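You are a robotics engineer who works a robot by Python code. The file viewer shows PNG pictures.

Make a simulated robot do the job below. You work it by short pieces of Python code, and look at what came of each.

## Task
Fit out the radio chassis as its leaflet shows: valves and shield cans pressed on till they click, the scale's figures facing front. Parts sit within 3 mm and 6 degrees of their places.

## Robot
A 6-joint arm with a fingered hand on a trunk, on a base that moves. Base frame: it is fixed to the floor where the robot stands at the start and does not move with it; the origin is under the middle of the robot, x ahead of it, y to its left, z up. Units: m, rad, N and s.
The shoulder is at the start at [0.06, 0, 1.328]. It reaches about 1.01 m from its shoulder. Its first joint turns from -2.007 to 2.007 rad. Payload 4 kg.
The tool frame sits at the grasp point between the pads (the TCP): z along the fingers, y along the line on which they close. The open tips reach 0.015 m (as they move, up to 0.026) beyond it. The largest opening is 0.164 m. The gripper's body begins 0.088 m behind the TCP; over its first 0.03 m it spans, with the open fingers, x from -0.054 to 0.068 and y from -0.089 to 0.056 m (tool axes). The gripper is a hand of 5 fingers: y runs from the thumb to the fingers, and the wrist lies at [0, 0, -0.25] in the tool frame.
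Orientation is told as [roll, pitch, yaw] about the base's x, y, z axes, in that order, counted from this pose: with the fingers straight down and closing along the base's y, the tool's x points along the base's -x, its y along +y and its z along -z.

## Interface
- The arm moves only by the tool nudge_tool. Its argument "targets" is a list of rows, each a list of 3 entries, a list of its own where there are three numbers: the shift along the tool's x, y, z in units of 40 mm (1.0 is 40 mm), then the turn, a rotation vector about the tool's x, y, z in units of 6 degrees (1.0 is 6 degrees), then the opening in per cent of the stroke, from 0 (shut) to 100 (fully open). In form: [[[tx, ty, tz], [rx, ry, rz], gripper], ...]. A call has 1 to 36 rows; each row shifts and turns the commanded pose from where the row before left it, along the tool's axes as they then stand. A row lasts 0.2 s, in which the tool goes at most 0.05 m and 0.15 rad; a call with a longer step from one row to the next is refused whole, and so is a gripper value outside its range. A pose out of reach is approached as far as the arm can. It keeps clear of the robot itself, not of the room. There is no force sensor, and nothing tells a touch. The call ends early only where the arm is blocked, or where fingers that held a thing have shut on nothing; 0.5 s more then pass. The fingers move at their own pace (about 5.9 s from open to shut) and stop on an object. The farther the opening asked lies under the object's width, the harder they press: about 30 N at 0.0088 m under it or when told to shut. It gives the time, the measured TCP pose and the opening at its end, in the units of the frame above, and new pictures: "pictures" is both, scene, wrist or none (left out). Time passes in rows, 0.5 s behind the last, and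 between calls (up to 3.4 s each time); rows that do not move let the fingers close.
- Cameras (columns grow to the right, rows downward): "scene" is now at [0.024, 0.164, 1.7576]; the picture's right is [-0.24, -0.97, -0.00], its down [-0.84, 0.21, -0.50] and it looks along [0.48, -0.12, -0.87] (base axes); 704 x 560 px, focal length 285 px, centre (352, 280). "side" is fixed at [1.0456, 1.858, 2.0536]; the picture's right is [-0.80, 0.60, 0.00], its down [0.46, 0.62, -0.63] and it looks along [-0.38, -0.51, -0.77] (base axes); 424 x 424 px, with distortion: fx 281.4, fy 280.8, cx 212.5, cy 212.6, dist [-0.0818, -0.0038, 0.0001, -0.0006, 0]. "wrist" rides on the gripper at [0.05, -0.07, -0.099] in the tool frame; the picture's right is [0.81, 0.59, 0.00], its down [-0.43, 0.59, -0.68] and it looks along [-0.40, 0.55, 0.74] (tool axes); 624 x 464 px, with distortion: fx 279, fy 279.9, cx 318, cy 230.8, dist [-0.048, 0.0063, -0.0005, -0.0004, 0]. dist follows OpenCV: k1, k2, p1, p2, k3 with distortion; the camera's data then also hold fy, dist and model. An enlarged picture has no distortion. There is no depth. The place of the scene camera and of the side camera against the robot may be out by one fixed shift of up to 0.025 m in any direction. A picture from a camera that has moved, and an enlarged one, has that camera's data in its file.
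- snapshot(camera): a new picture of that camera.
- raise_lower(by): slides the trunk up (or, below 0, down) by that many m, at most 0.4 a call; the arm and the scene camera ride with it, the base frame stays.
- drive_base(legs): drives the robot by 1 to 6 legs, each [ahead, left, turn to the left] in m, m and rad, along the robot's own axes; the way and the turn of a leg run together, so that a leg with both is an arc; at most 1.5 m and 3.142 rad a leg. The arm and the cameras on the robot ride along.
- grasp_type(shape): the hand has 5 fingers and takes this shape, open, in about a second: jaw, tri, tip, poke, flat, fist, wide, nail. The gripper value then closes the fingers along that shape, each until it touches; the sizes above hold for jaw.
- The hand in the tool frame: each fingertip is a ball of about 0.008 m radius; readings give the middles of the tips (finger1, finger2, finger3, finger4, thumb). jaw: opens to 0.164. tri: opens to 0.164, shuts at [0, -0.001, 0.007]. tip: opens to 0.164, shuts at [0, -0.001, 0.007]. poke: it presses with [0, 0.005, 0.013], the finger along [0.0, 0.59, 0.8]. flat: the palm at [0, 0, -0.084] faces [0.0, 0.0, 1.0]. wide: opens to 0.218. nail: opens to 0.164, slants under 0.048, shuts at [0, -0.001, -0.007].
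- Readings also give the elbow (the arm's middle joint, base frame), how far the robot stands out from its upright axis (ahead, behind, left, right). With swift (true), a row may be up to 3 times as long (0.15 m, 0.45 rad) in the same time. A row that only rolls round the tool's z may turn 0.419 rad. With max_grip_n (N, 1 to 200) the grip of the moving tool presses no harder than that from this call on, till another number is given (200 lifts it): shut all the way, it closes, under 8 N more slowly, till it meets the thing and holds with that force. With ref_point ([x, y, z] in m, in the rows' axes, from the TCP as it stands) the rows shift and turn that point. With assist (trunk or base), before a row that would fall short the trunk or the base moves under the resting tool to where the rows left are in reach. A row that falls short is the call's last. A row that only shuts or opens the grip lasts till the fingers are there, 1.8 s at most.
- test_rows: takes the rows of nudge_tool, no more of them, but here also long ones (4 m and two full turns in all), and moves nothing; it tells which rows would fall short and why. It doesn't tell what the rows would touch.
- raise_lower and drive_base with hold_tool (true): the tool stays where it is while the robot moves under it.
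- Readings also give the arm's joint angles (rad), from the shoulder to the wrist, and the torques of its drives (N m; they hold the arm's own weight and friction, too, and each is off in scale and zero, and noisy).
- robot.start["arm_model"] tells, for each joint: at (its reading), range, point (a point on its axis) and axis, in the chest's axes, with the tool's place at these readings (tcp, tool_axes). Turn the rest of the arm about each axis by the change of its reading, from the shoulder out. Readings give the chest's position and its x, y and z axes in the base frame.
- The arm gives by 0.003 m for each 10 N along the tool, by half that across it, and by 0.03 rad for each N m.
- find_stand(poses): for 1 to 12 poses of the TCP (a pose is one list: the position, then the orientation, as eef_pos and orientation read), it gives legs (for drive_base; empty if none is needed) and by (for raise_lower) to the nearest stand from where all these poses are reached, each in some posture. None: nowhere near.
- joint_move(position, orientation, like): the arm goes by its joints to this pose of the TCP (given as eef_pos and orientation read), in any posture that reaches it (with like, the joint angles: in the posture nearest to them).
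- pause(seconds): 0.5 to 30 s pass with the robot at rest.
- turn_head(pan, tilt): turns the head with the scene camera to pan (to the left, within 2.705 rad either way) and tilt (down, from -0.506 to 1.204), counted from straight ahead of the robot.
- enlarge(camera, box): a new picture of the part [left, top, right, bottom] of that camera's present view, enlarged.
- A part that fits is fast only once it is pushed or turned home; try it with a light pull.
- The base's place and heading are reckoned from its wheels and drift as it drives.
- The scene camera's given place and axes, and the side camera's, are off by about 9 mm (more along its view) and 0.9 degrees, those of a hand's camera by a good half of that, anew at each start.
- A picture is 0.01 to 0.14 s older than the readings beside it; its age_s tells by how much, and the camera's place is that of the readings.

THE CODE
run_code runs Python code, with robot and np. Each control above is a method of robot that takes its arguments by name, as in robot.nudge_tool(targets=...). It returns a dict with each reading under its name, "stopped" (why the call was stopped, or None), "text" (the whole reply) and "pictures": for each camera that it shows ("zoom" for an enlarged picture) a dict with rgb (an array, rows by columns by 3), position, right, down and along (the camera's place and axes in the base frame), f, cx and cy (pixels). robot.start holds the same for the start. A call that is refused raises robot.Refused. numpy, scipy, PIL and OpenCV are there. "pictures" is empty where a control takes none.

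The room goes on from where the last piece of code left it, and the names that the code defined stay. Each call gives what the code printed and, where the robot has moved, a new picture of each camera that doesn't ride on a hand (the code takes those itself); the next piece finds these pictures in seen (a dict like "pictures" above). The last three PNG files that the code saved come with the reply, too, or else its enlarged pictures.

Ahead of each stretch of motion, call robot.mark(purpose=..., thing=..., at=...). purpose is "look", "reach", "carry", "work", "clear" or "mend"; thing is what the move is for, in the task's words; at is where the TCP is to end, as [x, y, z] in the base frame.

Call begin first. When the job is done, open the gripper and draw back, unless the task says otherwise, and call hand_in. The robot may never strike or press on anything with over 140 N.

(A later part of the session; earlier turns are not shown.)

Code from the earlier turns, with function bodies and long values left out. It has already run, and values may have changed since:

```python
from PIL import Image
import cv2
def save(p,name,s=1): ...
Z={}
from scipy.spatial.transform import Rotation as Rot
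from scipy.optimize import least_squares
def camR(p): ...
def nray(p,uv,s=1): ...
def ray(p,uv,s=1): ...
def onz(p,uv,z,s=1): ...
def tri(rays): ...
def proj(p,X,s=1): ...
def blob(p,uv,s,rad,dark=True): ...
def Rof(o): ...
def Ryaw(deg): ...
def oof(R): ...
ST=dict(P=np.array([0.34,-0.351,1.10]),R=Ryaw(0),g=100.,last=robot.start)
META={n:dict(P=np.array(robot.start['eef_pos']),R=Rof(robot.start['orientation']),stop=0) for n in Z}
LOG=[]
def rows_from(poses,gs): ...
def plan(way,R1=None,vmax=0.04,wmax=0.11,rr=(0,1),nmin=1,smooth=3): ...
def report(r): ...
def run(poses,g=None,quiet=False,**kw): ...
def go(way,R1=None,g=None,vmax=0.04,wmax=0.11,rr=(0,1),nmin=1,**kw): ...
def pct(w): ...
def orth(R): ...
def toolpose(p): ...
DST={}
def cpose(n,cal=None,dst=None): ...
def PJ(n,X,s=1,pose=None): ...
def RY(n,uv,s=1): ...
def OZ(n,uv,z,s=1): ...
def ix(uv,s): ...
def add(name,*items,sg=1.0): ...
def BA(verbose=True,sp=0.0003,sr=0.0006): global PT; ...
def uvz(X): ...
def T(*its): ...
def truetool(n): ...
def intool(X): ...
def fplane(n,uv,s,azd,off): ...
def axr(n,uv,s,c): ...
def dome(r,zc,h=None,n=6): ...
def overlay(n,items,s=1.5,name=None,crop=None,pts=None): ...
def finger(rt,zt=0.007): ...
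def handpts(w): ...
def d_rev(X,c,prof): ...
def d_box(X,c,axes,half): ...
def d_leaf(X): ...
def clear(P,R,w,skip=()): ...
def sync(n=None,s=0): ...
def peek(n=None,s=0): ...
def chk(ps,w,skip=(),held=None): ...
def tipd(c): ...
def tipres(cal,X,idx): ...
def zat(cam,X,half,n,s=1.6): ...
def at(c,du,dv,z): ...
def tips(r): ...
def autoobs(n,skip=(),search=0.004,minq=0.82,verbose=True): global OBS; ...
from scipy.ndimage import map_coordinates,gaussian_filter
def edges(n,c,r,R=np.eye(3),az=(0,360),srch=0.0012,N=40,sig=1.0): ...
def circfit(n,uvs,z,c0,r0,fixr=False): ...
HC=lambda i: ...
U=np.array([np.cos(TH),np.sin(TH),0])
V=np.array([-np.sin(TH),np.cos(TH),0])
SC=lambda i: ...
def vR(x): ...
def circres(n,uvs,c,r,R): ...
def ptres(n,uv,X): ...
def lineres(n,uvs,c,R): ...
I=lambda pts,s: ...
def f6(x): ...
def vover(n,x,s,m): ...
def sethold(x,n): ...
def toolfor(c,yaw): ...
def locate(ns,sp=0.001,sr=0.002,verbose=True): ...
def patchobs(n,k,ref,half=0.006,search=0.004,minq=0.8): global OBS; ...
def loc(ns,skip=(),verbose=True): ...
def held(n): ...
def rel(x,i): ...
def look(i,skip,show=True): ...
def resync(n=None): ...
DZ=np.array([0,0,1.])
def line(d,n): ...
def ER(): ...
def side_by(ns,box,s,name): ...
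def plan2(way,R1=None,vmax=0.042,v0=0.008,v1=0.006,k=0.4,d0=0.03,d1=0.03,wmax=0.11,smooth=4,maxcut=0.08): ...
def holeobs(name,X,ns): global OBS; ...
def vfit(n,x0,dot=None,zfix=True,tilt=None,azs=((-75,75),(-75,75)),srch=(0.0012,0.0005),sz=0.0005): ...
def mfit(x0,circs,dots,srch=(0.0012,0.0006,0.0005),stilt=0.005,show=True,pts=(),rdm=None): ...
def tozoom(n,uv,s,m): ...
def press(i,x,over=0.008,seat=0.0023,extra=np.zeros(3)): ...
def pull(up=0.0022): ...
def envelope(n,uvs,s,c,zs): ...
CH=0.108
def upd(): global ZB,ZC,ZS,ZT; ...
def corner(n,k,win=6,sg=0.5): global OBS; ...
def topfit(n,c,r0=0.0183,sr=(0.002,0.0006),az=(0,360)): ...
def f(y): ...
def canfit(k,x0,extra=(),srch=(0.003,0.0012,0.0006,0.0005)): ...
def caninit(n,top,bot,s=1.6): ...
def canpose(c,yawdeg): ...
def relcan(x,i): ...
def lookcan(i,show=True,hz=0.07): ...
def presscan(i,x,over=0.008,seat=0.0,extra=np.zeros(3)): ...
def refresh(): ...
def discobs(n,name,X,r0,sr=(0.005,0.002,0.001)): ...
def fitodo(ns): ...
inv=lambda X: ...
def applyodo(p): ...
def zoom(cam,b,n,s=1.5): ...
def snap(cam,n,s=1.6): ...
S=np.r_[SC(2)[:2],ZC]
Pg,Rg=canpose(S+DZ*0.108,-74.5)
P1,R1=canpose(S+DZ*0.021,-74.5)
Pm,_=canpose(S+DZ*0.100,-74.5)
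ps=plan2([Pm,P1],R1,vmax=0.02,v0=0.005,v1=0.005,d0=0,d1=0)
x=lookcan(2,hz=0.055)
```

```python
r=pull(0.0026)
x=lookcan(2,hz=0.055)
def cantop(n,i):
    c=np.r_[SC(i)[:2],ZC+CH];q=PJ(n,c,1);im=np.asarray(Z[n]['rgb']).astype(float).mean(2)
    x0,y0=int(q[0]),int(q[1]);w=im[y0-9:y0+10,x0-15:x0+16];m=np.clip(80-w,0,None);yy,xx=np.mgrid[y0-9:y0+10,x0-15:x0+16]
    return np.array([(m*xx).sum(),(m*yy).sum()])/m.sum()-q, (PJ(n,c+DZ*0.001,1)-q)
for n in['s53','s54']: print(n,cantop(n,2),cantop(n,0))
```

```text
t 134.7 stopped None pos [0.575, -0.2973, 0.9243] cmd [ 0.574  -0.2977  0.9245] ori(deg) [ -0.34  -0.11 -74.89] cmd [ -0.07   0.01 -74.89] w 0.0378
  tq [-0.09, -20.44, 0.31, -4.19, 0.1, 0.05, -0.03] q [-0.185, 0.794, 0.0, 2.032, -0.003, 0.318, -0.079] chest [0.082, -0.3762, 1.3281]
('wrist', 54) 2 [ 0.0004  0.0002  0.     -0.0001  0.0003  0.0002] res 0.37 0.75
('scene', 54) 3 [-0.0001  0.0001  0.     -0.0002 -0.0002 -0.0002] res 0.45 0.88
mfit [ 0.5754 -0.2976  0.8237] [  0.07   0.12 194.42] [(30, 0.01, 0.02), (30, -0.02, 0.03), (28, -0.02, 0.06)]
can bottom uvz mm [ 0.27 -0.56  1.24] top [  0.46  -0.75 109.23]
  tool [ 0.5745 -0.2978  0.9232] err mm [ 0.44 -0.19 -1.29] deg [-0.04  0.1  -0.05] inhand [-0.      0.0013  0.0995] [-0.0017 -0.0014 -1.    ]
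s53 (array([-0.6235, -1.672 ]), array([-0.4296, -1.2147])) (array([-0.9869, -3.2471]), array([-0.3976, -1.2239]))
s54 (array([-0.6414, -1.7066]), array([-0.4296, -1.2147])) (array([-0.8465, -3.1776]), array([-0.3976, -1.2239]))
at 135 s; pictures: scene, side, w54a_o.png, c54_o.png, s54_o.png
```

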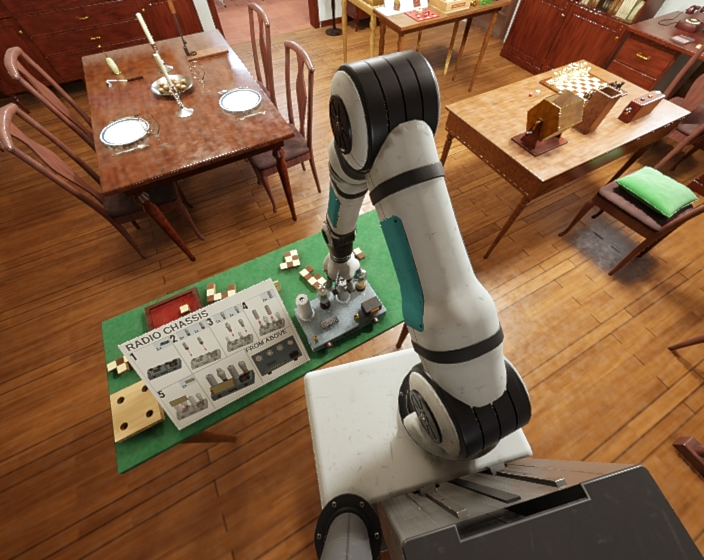

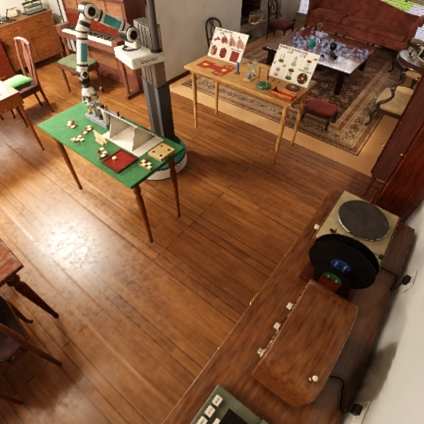

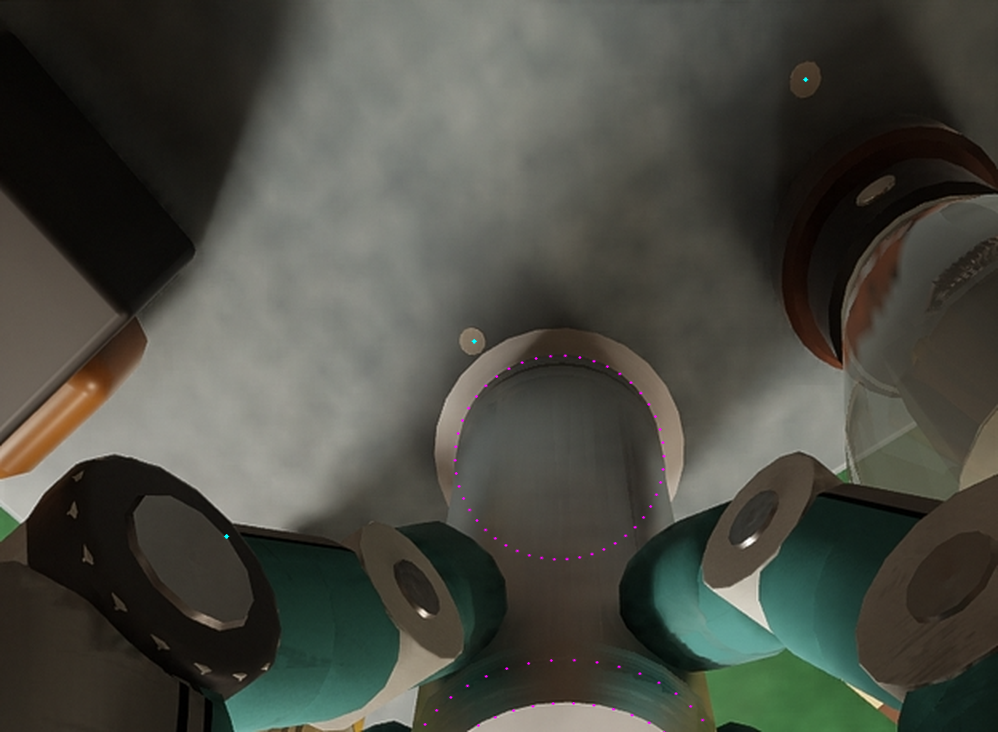

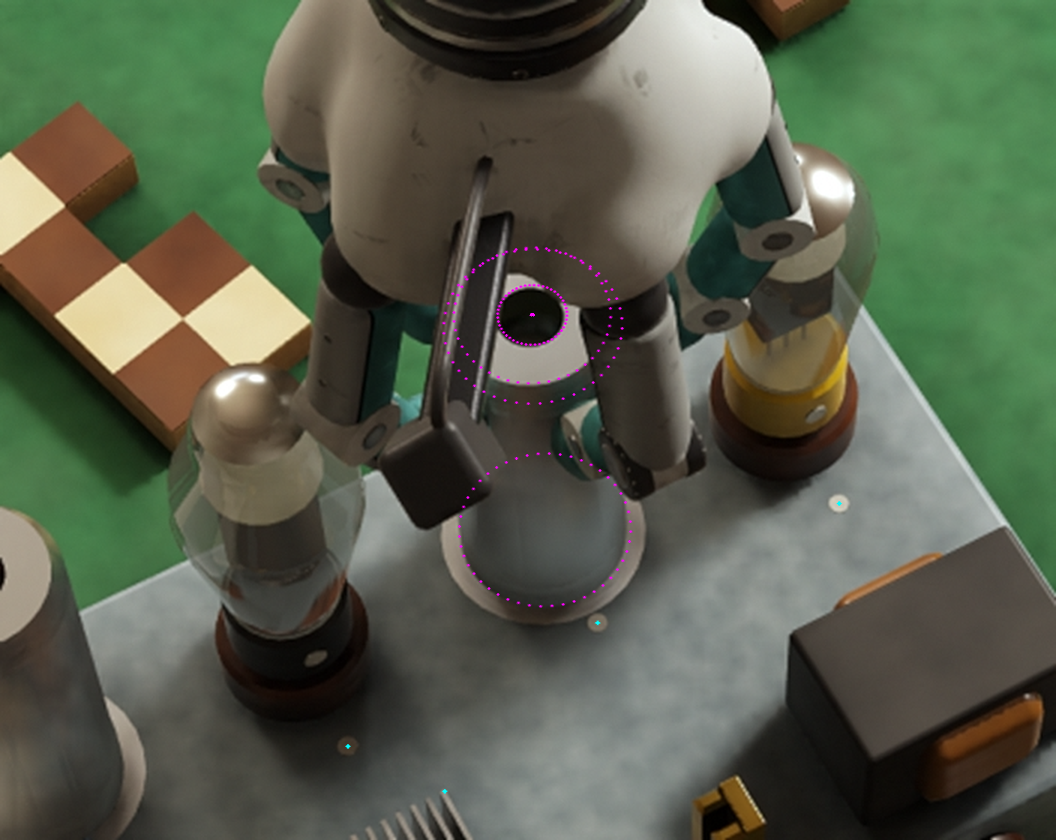

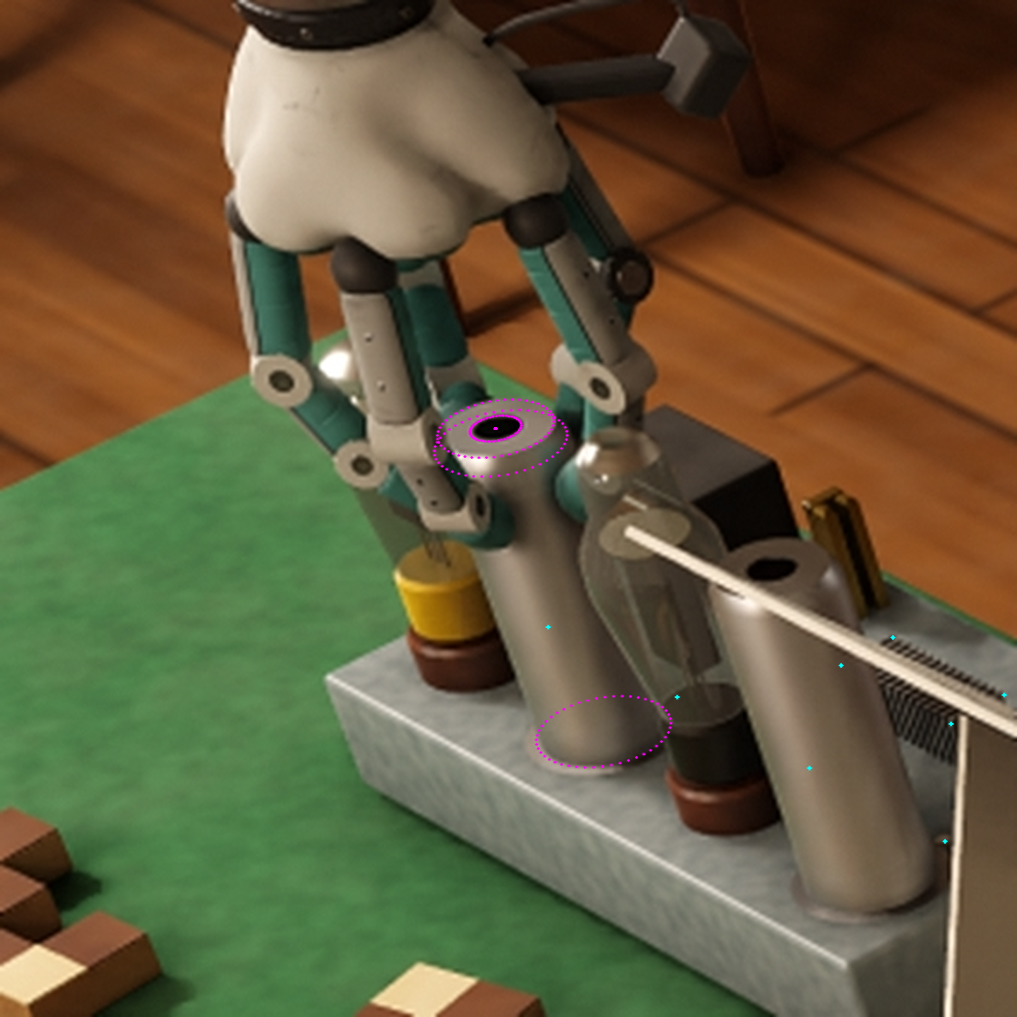

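```python
for L_ in LOG[-22:]:
    r_=L_['r'];print(L_['stop'],r_['time'],L_['P'].round(4),np.array(r_['eef_pos']),round((r_['eef_pos'][2]-L_['P'][2])*1000,1),r_['joint torques'][1],r_['joint torques'][3],r_['grip_width'])
print([n for n in Z if n[0]=='s'][-14:])
```

```text
32 87.4 [ 0.5568 -0.2296  0.9393] [ 0.5576 -0.2264  0.9382] -1.1 -21.97 -5.2 0.0414
33 88.3 [ 0.5555 -0.2298  0.9276] [ 0.5539 -0.229   0.9304] 2.8 -21.48 -5.14 0.0414
34 90.2 [ 0.5549 -0.2297  0.9057] [ 0.5538 -0.2291  0.9138] 8.1 -12.85 -2.74 0.0417
35 91.0 [ 0.5557 -0.2301  0.9162] [ 0.5545 -0.2296  0.9152] -1.0 -24.47 -6.01 0.0415
36 92.2 [ 0.5557 -0.2301  0.9162] [ 0.5548 -0.2297  0.9183] 2.1 -21.36 -5.1 0.055
37 98.8 [0.5875 0.4768 0.9205] [0.587  0.4758 0.9212] 0.7 -25.88 -7.38 0.0545
38 100.0 [0.5876 0.4768 0.8786] [0.588  0.4772 0.8794] 0.8 -26.42 -7.38 0.0545
39 101.7 [0.5882 0.4767 0.8776] [0.5876 0.4767 0.8792] 1.6 -26.54 -8.29 0.0366
40 108.5 [ 0.5352 -0.1629  1.0292] [ 0.5388 -0.1645  1.0296] 0.4 -18.86 -5.96 0.0374
41 110.5 [ 0.5361 -0.1626  0.9421] [ 0.5346 -0.1633  0.9414] -0.7 -19.46 -4.82 0.0366
42 112.6 [ 0.5343 -0.1627  0.9132] [ 0.5347 -0.164   0.9218] 8.6 -12.45 -0.99 0.0367
43 113.4 [ 0.5352 -0.163   0.9238] [ 0.5344 -0.1646  0.9237] -0.1 -23.22 -4.52 0.0368
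44 114.8 [ 0.5352 -0.163   0.9238] [ 0.5328 -0.1617  0.9257] 1.9 -19.42 -4.62 0.0539
45 116.5 [ 0.5372 -0.1625  1.0158] [ 0.5372 -0.1605  1.0178] 2.0 -18.34 -6.12 0.0524
47 121.6 [ 0.824  -0.4945  0.9238] [ 0.8268 -0.4958  0.9258] 2.0 -26.34 -7.25 0.0524
48 122.7 [ 0.824  -0.4945  0.8788] [ 0.8401 -0.4989  0.8998] 21.0 -20.96 -6.25 0.053
49 124.5 [ 0.824  -0.4945  0.8788] [ 0.8272 -0.4947  0.8793] 0.5 -26.47 -7.6 0.0523
50 126.0 [ 0.824  -0.4945  0.8782] [ 0.8272 -0.4946  0.8793] 1.1 -26.78 -7.34 0.0378
51 129.9 [ 0.5739 -0.2974  1.0302] [ 0.5766 -0.2977  1.0312] 1.0 -15.87 -5.32 0.0378
52 131.9 [ 0.5741 -0.2975  0.9429] [ 0.5754 -0.2982  0.9425] -0.4 -18.1 -4.46 0.0381
53 133.8 [ 0.5732 -0.2972  0.9139] [ 0.5759 -0.2979  0.9231] 9.2 -11.65 -2.02 0.0381
54 134.7 [ 0.574  -0.2977  0.9245] [ 0.575  -0.2973  0.9243] -0.2 -20.44 -4.19 0.0378
['s35', 's37', 's40', 's41', 's42', 's43', 'sroom', 'sSc', 's47', 's48', 's51', 's52', 's53', 's54']
at 135 s; pictures: none, as the robot has not moved
```

```python
zat('scene',np.array([0.445,-0.265,0.845]),34,'cg54',1.5)
zat('side',np.array([0.657,-0.01,0.82]),20,'ssc54',2.4)
snap('wrist','w54',1.6)
```

```text
at 135 s; pictures: cg54.png, ssc54.png, w54.png
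```

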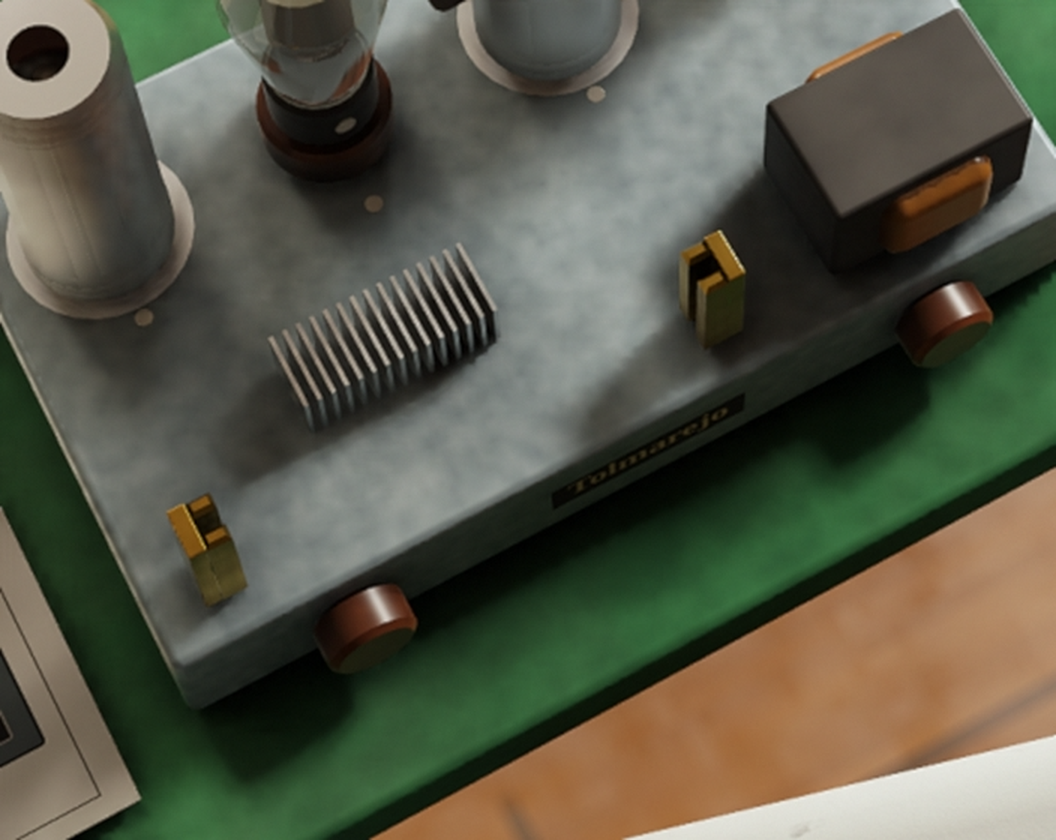

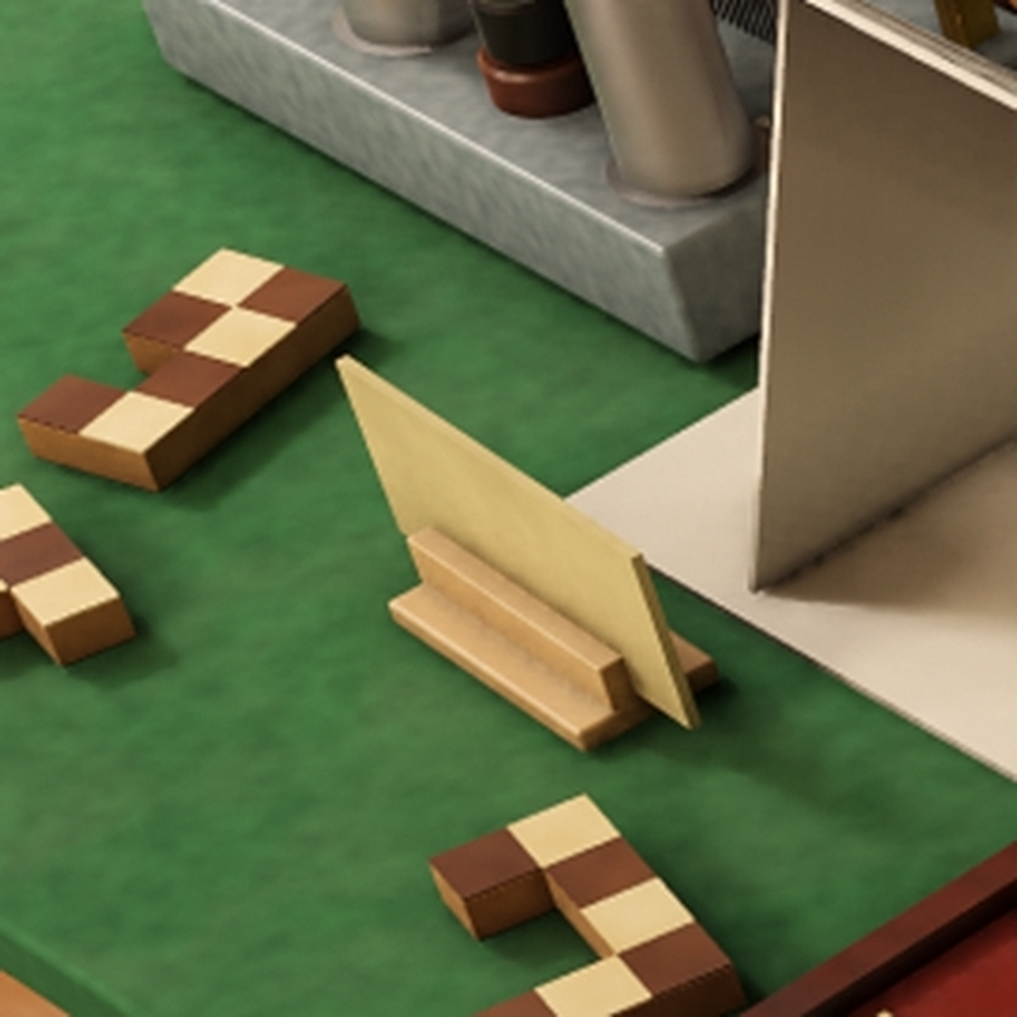

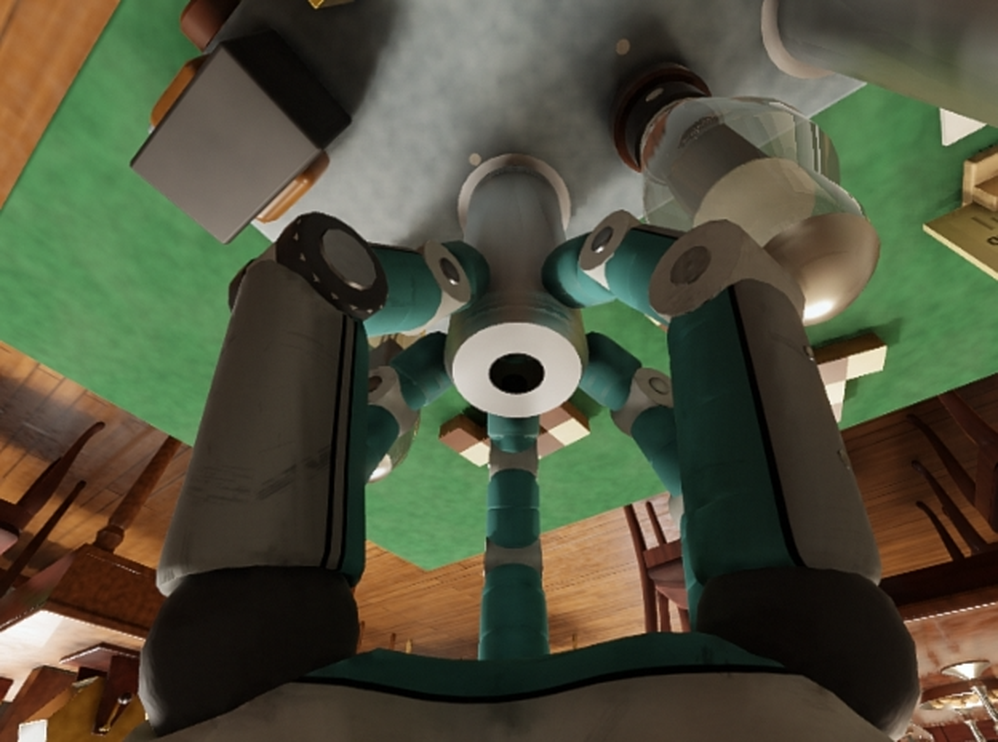

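```python
pairs={'LBO':((168,512),'gL',(332,263)),'LBI':((185,504),'gL',(362,244)),'LFI':((207,549),'gL',(408,330)),'LFO':((190,558),'gL',(376,348)),
'RBI':((704,239),'gR',(366,283)),'RBO':((720,231),'gR',(395,266)),'RFO':((745,273),'gR',(446,345)),'RFI':((729,281),'gR',(417,365))}
GP={}
for k,(a,n,b) in pairs.items():
    X=T(('cg54',a,1.5),(n,b,1.5));X=X[0] if isinstance(X,tuple) else X;GP[k]=X;print(k,X,uvz(X))
```

```text
LBO [ 0.5153 -0.1567  0.6575] [ 0.4571 -0.2848  0.6575]
LBI [ 0.3393 -0.1883  1.1349] [ 0.2789 -0.2698  1.1349]
LFI [ 0.3463 -0.1886  1.0907] [ 0.2856 -0.2718  1.0907]
LFO [ 0.3605 -0.1829  1.0479] [ 0.3008 -0.27    1.0479]
RBI [ 0.4694 -0.3162  0.8879] [ 0.3715 -0.427   0.8879]
RBO [ 0.3926 -0.2983  1.0742] [ 0.3019 -0.3898  1.0742]
RFO [ 0.3463 -0.2899  1.1644] [ 0.2594 -0.3697  1.1644]
RFI [ 0.4638 -0.3219  0.87  ] [ 0.3646 -0.431   0.87  ]
at 135 s; pictures: none, as the robot has not moved
```

```python
for k,(a,n,b) in pairs.items():
    GP[k]=OZ(n,b,0.862,1.5)
gl=np.mean([GP[k] for k in GP if k[0]=='L'],0);gr=np.mean([GP[k] for k in GP if k[0]=='R'],0);print(gl,gr,uvz(gl),uvz(gr))
def vis(X,m=8):
    out=[]
    for n in Z:
        if n not in META or 'rgb' not in Z[n]: continue
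        try:
            o,R=cpose(n);d=(X-o)@R[:,2]
            if d<0.02: continue
            q=PJ(n,X);H,W=Z[n]['rgb'].shape[:2]
            if m<q[0]<W-m and m<q[1]<H-m and np.linalg.norm(X-o)/d<1.9: out.append((round(Z[n]['f']/d/1000,2),n,META[n]['stop'],(Z[n]['cam'],META[n]['stop']) in DST))
        except Exception as e: pass
    return sorted(out,reverse=True)
print([(float(a),b,c,int(d)) for a,b,c,d in vis(gl)[:36]]);print([(float(a),b,c,int(d)) for a,b,c,d in vis(gr)[:50]])
```

```text
[ 0.4338 -0.1728  0.862 ] [ 0.4745 -0.3233  0.862 ] [ 0.3742 -0.2793  0.862 ] [ 0.3745 -0.4352  0.862 ]
[(5.12, 'gL', 46, 1), (3.41, 'cd2', 46, 1), (2.88, 'lab', 0, 1), (2.74, 'c43', 43, 1), (2.73, 'c42', 42, 1), (2.73, 'c41', 41, 1), (2.64, 'cg54', 54, 1), (2.04, 'w0c', 0, 1), (1.86, 'cd1', 46, 1), (1.82, 'chas', 0, 1), (1.43, 's9', 9, 0), (1.43, 's8', 8, 0), (1.43, 's7', 7, 0), (1.43, 's6', 6, 0), (1.43, 's12', 12, 0), (1.43, 's11', 11, 0), (1.43, 's10', 10, 0), (1.28, 's43', 43, 0), (1.28, 's42', 42, 0), (1.28, 's41', 41, 0), (1.28, 's40', 40, 0), (1.23, 'w0l', 0, 1), (1.22, 'hand_s1', 1, 0), (1.06, 'leaf', 0, 1), (0.67, 'w14', 14, 1), (0.63, 'w0', 0, 1), (0.62, 'w13', 13, 1), (0.59, 's2', 0, 0), (0.32, 's1', 0, 0), (0.32, 'cd0', 46, 1), (0.29, 'c_start', 0, 1), (0.26, 'sroom', 43, 0), (0.13, '_t', 54, 0)]
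[(4.91, 'gR', 46, 1), (3.3, 'c19', 19, 1), (3.29, 'c18', 18, 1), (3.29, 'c17', 17, 1), (3.29, 'c16', 16, 1), (3.28, 'cd2', 46, 1), (3.1, 'w9c', 9, 1), (3.1, 'w10c', 10, 1), (3.08, 'w11c', 11, 1), (3.04, 'c1', 0, 1), (2.94, 'w8c', 8, 1), (2.92, 'w42c', 42, 1), (2.91, 'w43c', 43, 1), (2.87, 'w7c', 7, 1), (2.85, 'c54', 54, 1), (2.84, 'c53', 53, 1), (2.84, 'c52', 52, 1), (2.69, 'w41c', 41, 1), (2.53, 'cg54', 54, 1), (2.4, 'w0c', 0, 1), (2.38, 'w6c', 6, 1), (2.11, 'w45c', 45, 1), (2.05, 'w40c', 40, 1), (1.79, 'cd1', 46, 1), (1.76, 'chas', 0, 1), (1.51, 'w7', 7, 1), (1.39, 's9', 9, 0), (1.39, 's8', 8, 0), (1.39, 's7', 7, 0), (1.39, 's6', 6, 0), (1.39, 's12', 12, 0), (1.39, 's11', 11, 0), (1.39, 's10', 10, 0), (1.38, 's35', 35, 0), (1.38, 's34', 34, 0), (1.38, 's33', 33, 0), (1.38, 's32', 32, 0), (1.37, 's19', 19, 0), (1.37, 's18', 18, 0), (1.37, 's17', 17, 0), (1.37, 's16', 16, 0), (1.36, 's27', 27, 0), (1.36, 's26', 26, 0), (1.36, 's25', 25, 0), (1.36, 's24', 24, 0), (1.26, 'w6', 6, 1), (1.25, 's43', 43, 0), (1.25, 's42', 42, 0), (1.25, 's41', 41, 0), (1.25, 's40', 40, 0)]
at 135 s; pictures: none, as the robot has not moved
```

```python
def tile(n,X,half=0.03,S=330,segs=None):
    o,R=cpose(n);d=(X-o)@R[:,2];h=half*Z[n]['f']/d;q=PJ(n,X);s=S/(2*h)
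    M=np.array([[s,0,S/2-s*q[0]],[0,s,S/2-s*q[1]]]);im=cv2.warpAffine(np.asarray(Z[n]['rgb']).astype(np.uint8),M,(S,S),flags=cv2.INTER_CUBIC)
    for a,b in (segs or []):
        for t in np.linspace(0,1,max(3,int(np.linalg.norm(a-b)/half*25))):
            p=M@np.r_[PJ(n,a*(1-t)+b*t),1];cv2.circle(im,(int(p[0]*16),int(p[1]*16)),10,(255,0,255),-1,cv2.LINE_AA,4)
    cv2.putText(im,n,(4,16),0,0.55,(0,255,255),2);return im
def sheet(items,name,cols=4,**kw):
    ims=[tile(*it,**kw) for it in items]
    while len(ims)%cols: ims.append(ims[0]*0)
    Image.fromarray(np.vstack([np.hstack(ims[i:i+cols]) for i in range(0,len(ims),cols)])).save(name)
sheet([(n,gl-DZ*0.015) for n in['gL','cd2','lab','c42','cg54','w0c','chas','s9','s42','w0l','w14','w13']],'shL.png')
sheet([(n,gr-DZ*0.015) for n in['gR','c17','w9c','c1','w8c','w42c','w41c','w0c','w6c','w45c','w40c','s54']],'shR.png')
```

```text
at 135 s; pictures: shL.png, shR.png
```

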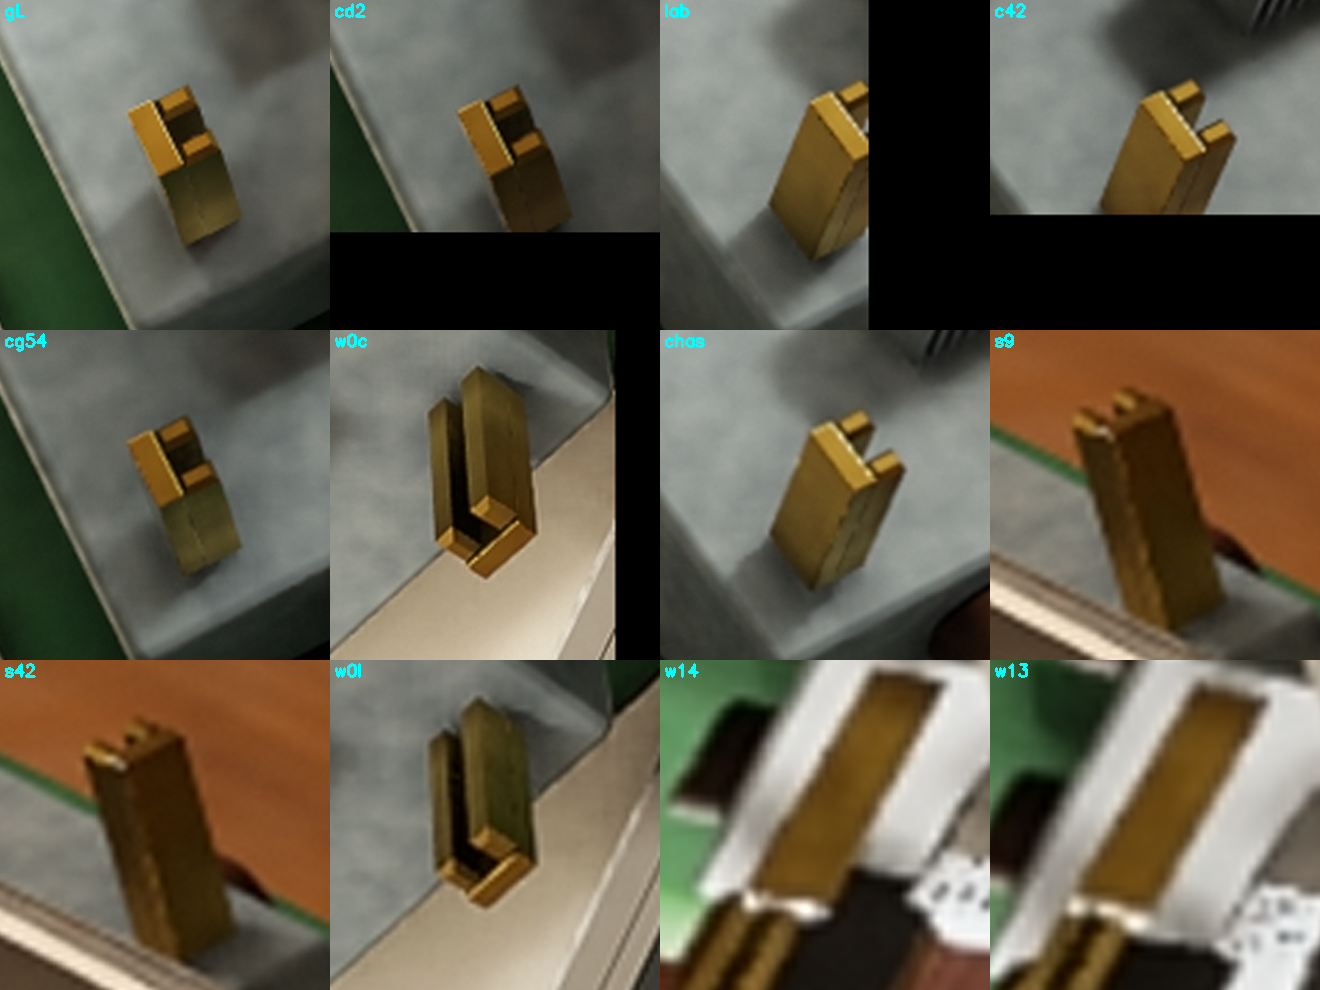

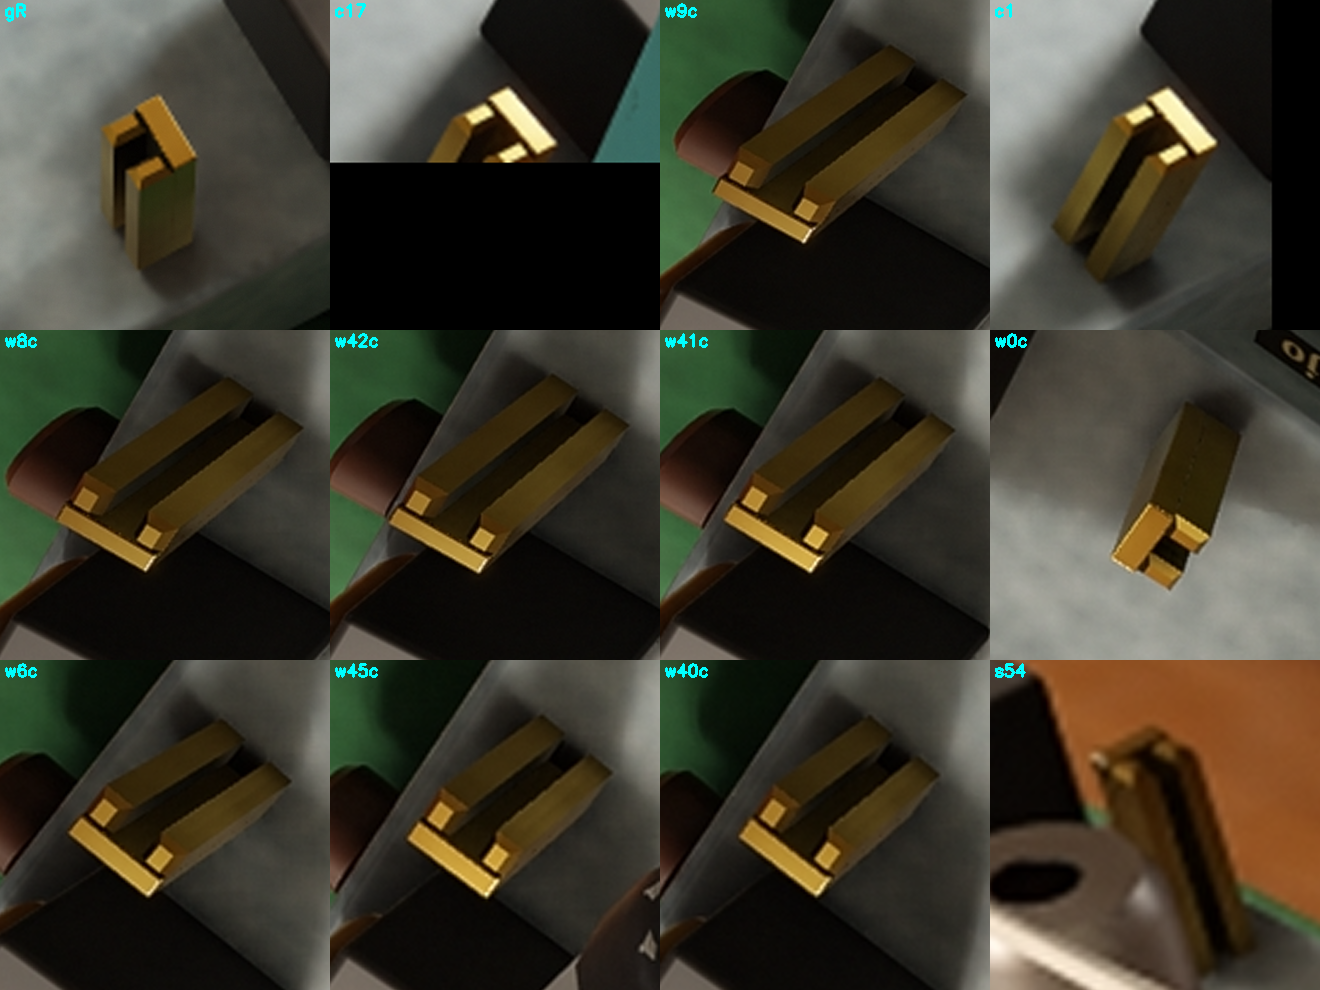

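```python
def untile(n,X,uv,half=0.03,S=330):
    o,R=cpose(n);d=(X-o)@R[:,2];h=half*Z[n]['f']/d;return PJ(n,X)+(np.array(uv)-S/2)*(2*h)/S
# (u code: -2 front outer,-1 front inner,1 back inner,2 back outer; v code: 'o' outer,'t' tip; z: 0/1)
RO={'gR':[((2,'o',1),(158,96)),((-2,'o',1),(196,156)),((-2,'t',0),(139,269)),((-2,'o',0),(193,241)),((-1,'t',0),(127,249)),((1,'t',0),(116,234))],
'w9c':[((-2,'t',0),(231,45)),((-1,'t',0),(255,62)),((1,'t',0),(281,79)),((2,'t',0),(306,96)),((-2,'o',1),(53,190)),((2,'o',1),(147,243))],
'c1':[((2,'o',1),(180,88)),((-2,'o',1),(226,143)),((2,'t',0),(64,229)),((1,'t',0),(80,246)),((-1,'t',0),(96,264)),((-2,'t',0),(112,281)),((-2,'o',0),(158,259))],
'w6c':[((-2,'t',0),(220,59)),((-1,'t',0),(244,80)),((1,'t',0),(268,101)),((2,'t',0),(291,122)),((-2,'o',1),(68,173)),((2,'o',1),(149,238))],
'w0c':[((-2,'o',0),(197,73)),((-2,'t',0),(251,104)),((-2,'o',1),(163,171)),((2,'o',1),(121,227))]}
LO={'gL':[((2,'o',1),(128,111)),((-2,'o',1),(160,177)),((-2,'o',0),(187,245)),((-2,'t',0),(241,218))],
'chas':[((2,'o',1),(151,101)),((-2,'o',1),(195,160)),((2,'o',0),(110,205)),((-2,'o',0),(153,260)),((-2,'t',0),(202,236))],
'w0c':[((-2,'t',0),(147,36)),((-1,'t',0),(131,51)),((1,'t',0),(115,67)),((2,'t',0),(99,82)),((-2,'o',1),(207,203)),((2,'o',1),(156,249))]}
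GO=[(n,-1,c,untile(n,gr-DZ*0.015,uv)) for n in RO for c,uv in RO[n]]+[(n,1,c,untile(n,gl-DZ*0.015,uv)) for n in LO for c,uv in LO[n]]
def gpt(p,side,c):
    u0,v0,dth,sw,ow,vo,vt,zb,zt=p
    u=np.sign(c[0])*(sw if abs(c[0])==1 else ow);v=side*(vo if c[1]=='o' else vt)
    return U*(u0+u-dth*v)+V*(v0+v+dth*u)+DZ*(zt if c[2] else zb)
s=least_squares(lambda p:np.concatenate([PJ(n,gpt(p,sd,c))-q for n,sd,c,q in GO]),[0.3743,-0.357,0,0.0025,0.0075,0.083,0.072,ZC,0.862],x_scale=0.001,loss='soft_l1')
GPAR=s.x;print((s.x*1000).round(2),np.abs(s.fun).mean(),np.abs(s.fun).max())
for (n,sd,c,q),e in zip(GO,s.fun.reshape(-1,2)): print(n,sd,c,e.round(1),end='; ')
for k,(a,n,b) in pairs.items(): print(k,((uvz(OZ(n,b,GPAR[8],1.5))-[GPAR[0],GPAR[1],0])*1000).round(1))
```

```text
[ 374.2  -357.24    2.22    2.21    6.84   80.12   68.91  822.4   862.38] 0.6557590168866302 3.867649997677063
gR -1 (2, 'o', 1) [ 0.7 -0.1]; gR -1 (-2, 'o', 1) [0.2 1.6]; gR -1 (-2, 't', 0) [0.1 0.7]; gR -1 (-2, 'o', 0) [-1.   1.3]; gR -1 (-1, 't', 0) [-0.1  0.2]; gR -1 (1, 't', 0) [-0.6 -3.9]; w9c -1 (-2, 't', 0) [-0.9  1.2]; w9c -1 (-1, 't', 0) [0.2 1.2]; w9c -1 (1, 't', 0) [-0.7  0.6]; w9c -1 (2, 't', 0) [-0.8  0.2]; w9c -1 (-2, 'o', 1) [-2.   1.7]; w9c -1 (2, 'o', 1) [-2.5  0.3]; c1 -1 (2, 'o', 1) [-1.5 -0.1]; c1 -1 (-2, 'o', 1) [0.  0.9]; c1 -1 (2, 't', 0) [-0.5 -1.2]; c1 -1 (1, 't', 0) [-0.7 -0.2]; c1 -1 (-1, 't', 0) [-1.2 -0.1]; c1 -1 (-2, 't', 0) [-1.3  1. ]; c1 -1 (-2, 'o', 0) [-0.1 -0.7]; w6c -1 (-2, 't', 0) [1.2 0.4]; w6c -1 (-1, 't', 0) [1.  0.5]; w6c -1 (1, 't', 0) [0.2 0.1]; w6c -1 (2, 't', 0) [-0.  -0.1]; w6c -1 (-2, 'o', 1) [ 0.1 -1.3]; w6c -1 (2, 'o', 1) [-0.1 -1.4]; w0c -1 (-2, 'o', 0) [-0.4 -1.8]; w0c -1 (-2, 't', 0) [-1.6 -0.1]; w0c -1 (-2, 'o', 1) [-1.6  0.4]; w0c -1 (2, 'o', 1) [-0.3 -0.3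]; gL 1 (2, 'o', 1) [0.5 0.5]; gL 1 (-2, 'o', 1) [ 0.7 -0.7]; gL 1 (-2, 'o', 0) [-1.2  0.8]; gL 1 (-2, 't', 0) [-0.5 -0.4]; chas 1 (2, 'o', 1) [-0.1  0.2]; chas 1 (-2, 'o', 1) [0.  0.3]; chas 1 (2, 'o', 0) [-0.5 -0.4]; chas 1 (-2, 'o', 0) [-0.6  0.5]; chas 1 (-2, 't', 0) [-0.4 -0.1]; w0c 1 (-2, 't', 0) [ 0.1 -0.4]; w0c 1 (-1, 't', 0) [-0.  -0.2]; w0c 1 (1, 't', 0) [ 0.1 -0.6]; w0c 1 (2, 't', 0) [ 0.1 -0.5]; w0c 1 (-2, 'o', 1) [-0.6 -0.4]; w0c 1 (2, 'o', 1) [-0.8 -0.6]; LBO [  6.3  80.4 862.4]
LBI [  6.8  75.9 862.4]
LFI [ -6.6  75.5 862.4]
LFO [ -6.8  80.1 862.4]
RBI [  6.9 -75.3 862.4]
RBO [  7.2 -80.  862.4]
RFO [ -6.3 -80.4 862.4]
RFI [ -6.9 -75.6 862.4]
at 135 s; pictures: none, as the robot has not moved
```

```python
sc0=np.array([0.655,-0.01,0.82])
v1=vis(PT['scTR']);v2=vis(np.array([0.63,0.06,0.847]))
print([(float(a),b,c,int(d)) for a,b,c,d in v1 if Z[b]['cam']=='wrist'][:50]);print([(float(a),b,c,int(d)) for a,b,c,d in v2][:50])
```

```text
[(3.04, 'w0s', 0, 1), (2.46, 'w52d', 52, 1), (2.45, 'w6r', 6, 1), (2.27, 'w43r', 43, 1), (2.27, 'w42r', 42, 1), (2.15, 'w41r', 41, 1), (2.14, 'w6a', 6, 1), (1.92, 'w45a', 45, 1), (1.88, 'w40a', 40, 1), (1.87, 'w51d', 51, 1), (1.75, 'w40r', 40, 1), (1.75, 'w32r', 32, 1), (1.65, 'w45d', 45, 1), (1.61, 'w40d', 40, 1), (1.12, 'w7', 7, 1), (0.92, 'w6', 6, 1), (0.91, 'w0l', 0, 1), (0.62, 'w22', 22, 1), (0.58, 'w21', 21, 1), (0.53, 'w14', 14, 1), (0.5, 'w13', 13, 1), (0.47, 'w0', 0, 1)]
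[(2.76, 'w0s', 0, 1), (2.4, 'l2', 0, 1), (2.33, 'l3', 0, 1), (2.11, 'w45d', 45, 1), (2.05, 'w40d', 40, 1), (1.66, 'sSc', 46, 0), (1.63, 'w1b', 1, 1), (1.41, 'ssc54', 54, 0), (1.16, 'w6', 6, 1), (1.14, 'w13h', 13, 1), (0.99, 'w1f', 1, 1), (0.98, 'leaf', 0, 1), (0.89, 'w5', 5, 1), (0.83, 'ws1', 1, 1), (0.83, 'w1', 1, 1), (0.83, 'w0l', 0, 1), (0.71, 'w22', 22, 1), (0.65, 'w21', 21, 1), (0.64, 's2', 0, 0), (0.62, 'w14', 14, 1), (0.58, 'w13', 13, 1), (0.42, 'w0', 0, 1), (0.35, 's1', 0, 0), (0.29, 'cd0', 46, 1), (0.28, 'sroom', 43, 0), (0.27, 'c_start', 0, 1), (0.14, '_t', 54, 0)]
at 135 s; pictures: none, as the robot has not moved
```

```python
sheet([(n,sc0) for n in['w0s','w6','w7','w45d','w40d','w51d','w22','w21','sSc']],'shS.png',cols=3,half=0.11,S=450)
```

```text
at 135 s; pictures: shS.png
```

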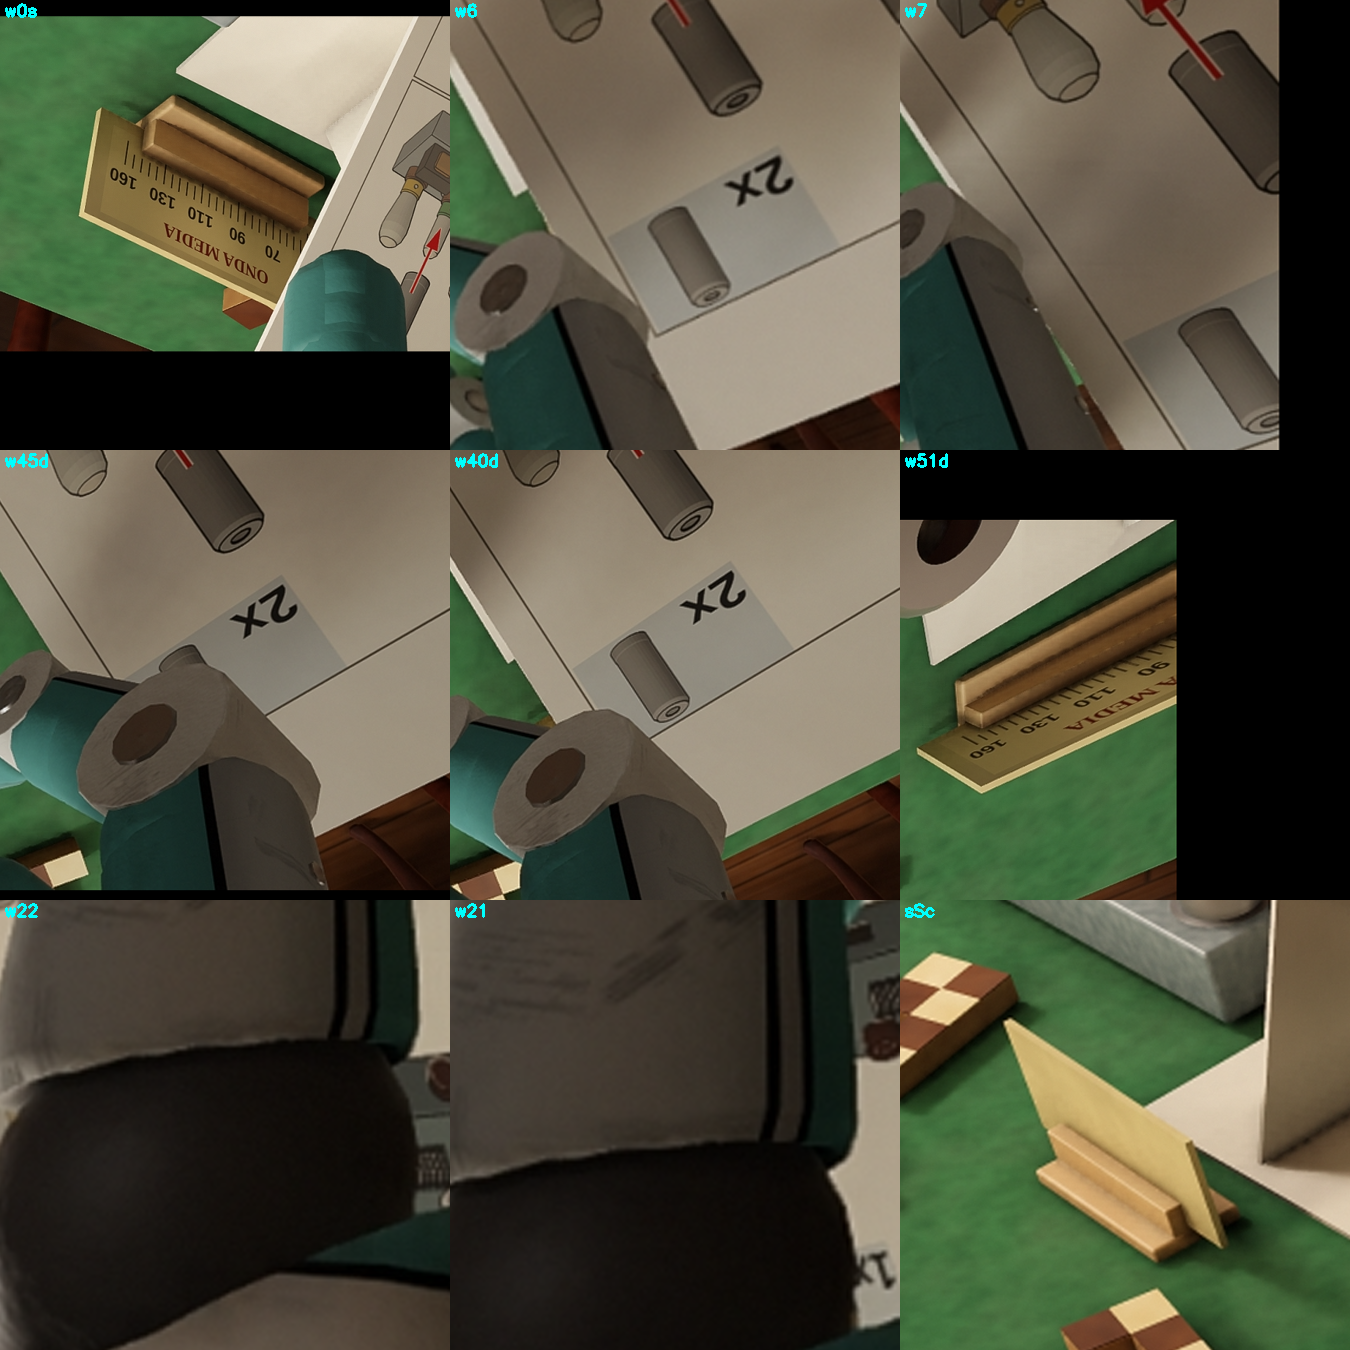

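```python
def bR(x): return Rot.from_euler('z',x[5]).as_matrix()@Rot.from_rotvec([x[3],x[4],0]).as_matrix()
def bpt(x,dim,c): return x[:3]+(np.array(c,float)*np.array(dim)/2)@bR(x).T
def bsegs(x,dim):
    import itertools
    cs=list(itertools.product((-1,1),repeat=3))
    return [(bpt(x,dim,a),bpt(x,dim,b)) for i,a in enumerate(cs) for b in cs[i+1:] if sum(p!=q for p,q in zip(a,b))==1]
pts0=[('w0s',(1,-1,1),untile('w0s',sc0,(79,216),0.11,450)),('w0s',(1,-1,-1),untile('w0s',sc0,(99,108),0.11,450)),
('w51d',(1,-1,1),untile('w51d',sc0,(81,343),0.11,450)),('w51d',(1,-1,-1),untile('w51d',sc0,(17,301),0.11,450))]+[('sSc',c,ix(uv,2.4)) for c,uv in[((1,-1,1),(303,330)),((-1,-1,1),(314,324)),((1,1,1),(648,563)),((-1,1,1),(661,556)),((1,1,-1),(718,762)),((-1,1,-1),(728,755))]]
s=least_squares(lambda p:np.concatenate([PJ(n,bpt(p[:6],p[6:],c))-q for n,c,q in pts0]),np.r_[sc0,0,0,0.37,0.003,0.15,0.06],x_scale=0.001)
print(s.x,np.degrees(s.x[3:6]),s.fun.round(1))
def ledge(n,A,B,srch=3,N=20,sig=0.7):
    key=('g',sig)
    if key not in Z[n]: Z[n][key]=gaussian_filter(np.asarray(Z[n]['rgb']).astype(float),(sig,sig,0))
    im=Z[n][key];H,W=im.shape[:2];out=[]
    for t in np.linspace(0,1,N):
        X=A*(1-t)+B*t;q=PJ(n,X);d=PJ(n,X+(B-A)*1e-3)-q;d/=np.linalg.norm(d);nn=np.array([-d[1],d[0]])
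        if not(srch+2<q[0]<W-srch-3 and srch+2<q[1]<H-srch-3): continue
        ts=np.linspace(-srch,srch,41);Q=q+np.outer(ts,nn);pr=np.stack([map_coordinates(im[...,k],[Q[:,1],Q[:,0]],order=1) for k in range(3)],1)
        g=gaussian_filter(np.linalg.norm(np.gradient(pr,axis=0),axis=1),max(1,0.5/(ts[1]-ts[0])));i=g.argmax()
        if 1<i<39 and g[i]/(ts[1]-ts[0])>2.5: out.append((t,Q[i],nn))
    return out
def bfit(x,dim,E,srch=(3,2,1.5),freedim=False,pts=(),prior=None,verbose=True):
    p=np.r_[x,dim]
    for sr in srch:
        ob=[]
        for n,a,b in E:
            a,b=np.array(a,float),np.array(b,float);e=ledge(n,bpt(p,p[6:],a),bpt(p,p[6:],b),sr)
            if e: ob.append((n,np.array([a*(1-t)+b*t for t,_,_ in e]),np.array([q for _,q,_ in e]),np.array([m for _,_,m in e])))
        def res(p): return [((PJ(n,bpt(p,p[6:],c))-q)*m).sum(1) for n,c,q,m in ob]
        def f(p): return np.concatenate(res(p)+[(PJ(n,bpt(p,p[6:],c))-q)*2 for n,c,q in pts]+[(p[6:]-dim)/(0.01 if freedim else 1e-6)]+([(p[:6]-x)/prior] if prior is not None else []))
        s=least_squares(f,p,x_scale=0.001,loss='soft_l1',f_scale=0.5);p=s.x
    if verbose: print('bfit',p[:3],np.degrees(p[3:6]).round(2),(p[6:]*1000).round(2),[(len(r_),round(float(np.median(r_)),2),round(float(r_.std()),2)) for r_ in res(p)])
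    return p[:6],p[6:]
E0=[]
for n,yy in[('w0s',0.6),('w51d',0.2)]:
    E0+=[(n,(1,-0.95,1),(1,yy,1)),(n,(-1,-0.95,1),(-1,yy,1)),(n,(1,-1,-0.9),(1,-1,0.9)),(n,(-1,-1,-0.9),(-1,-1,0.9)),(n,(-1,-0.97,-1),(-1,-0.75,-1))]
n='sSc';E0+=[(n,(-1,-0.95,1),(-1,0.95,1)),(n,(1,-1,-0.8),(1,-1,0.9)),(n,(-1,1,-0.9),(-1,1,0.9)),(n,(1,1,-0.9),(1,1,0.9)),(n,(1,0.97,-1),(1,0.78,-1))]
xs,dim=bfit(s.x[:6],s.x[6:],E0,freedim=True,srch=(2,1.5,1.5))
sheet([(n,sc0) for n in['w0s','w51d','sSc','ssc54']],'shS.png',cols=2,half=0.1,S=550,segs=bsegs(xs,dim))
```

```text
[ 0.6599 -0.0115  0.8168 -0.0021  0.0163  0.2092  0.0034  0.1485  0.0614] [-0.1197  0.9342 11.9861] [ 0.6  0.3 -0.9  1.3 -0.5 -1.  -1.5 -0.2  0.1  0.3  0.3  0.3 -0.8 -0.4 -1.4 -0.2  0.9  0.2  1.4  0.4]
bfit [ 0.6602 -0.0113  0.8168] [-0.04  0.08 12.19] [  4.18 148.95  60.84] [(18, 0.09, 0.14), (19, 0.03, 0.1), (20, -0.33, 0.08), (20, -0.19, 0.08), (20, -0.02, 0.34), (2, -1.25, 0.03), (4, -1.02, 0.13), (20, 0.37, 0.09), (20, 0.6, 0.23), (4, -1.13, 0.11), (20, 0.13, 0.22), (20, 0.13, 0.09), (18, 0.13, 0.13), (20, -0.09, 0.13), (20, -0.0, 0.12)]
at 135 s; pictures: shS.png
```

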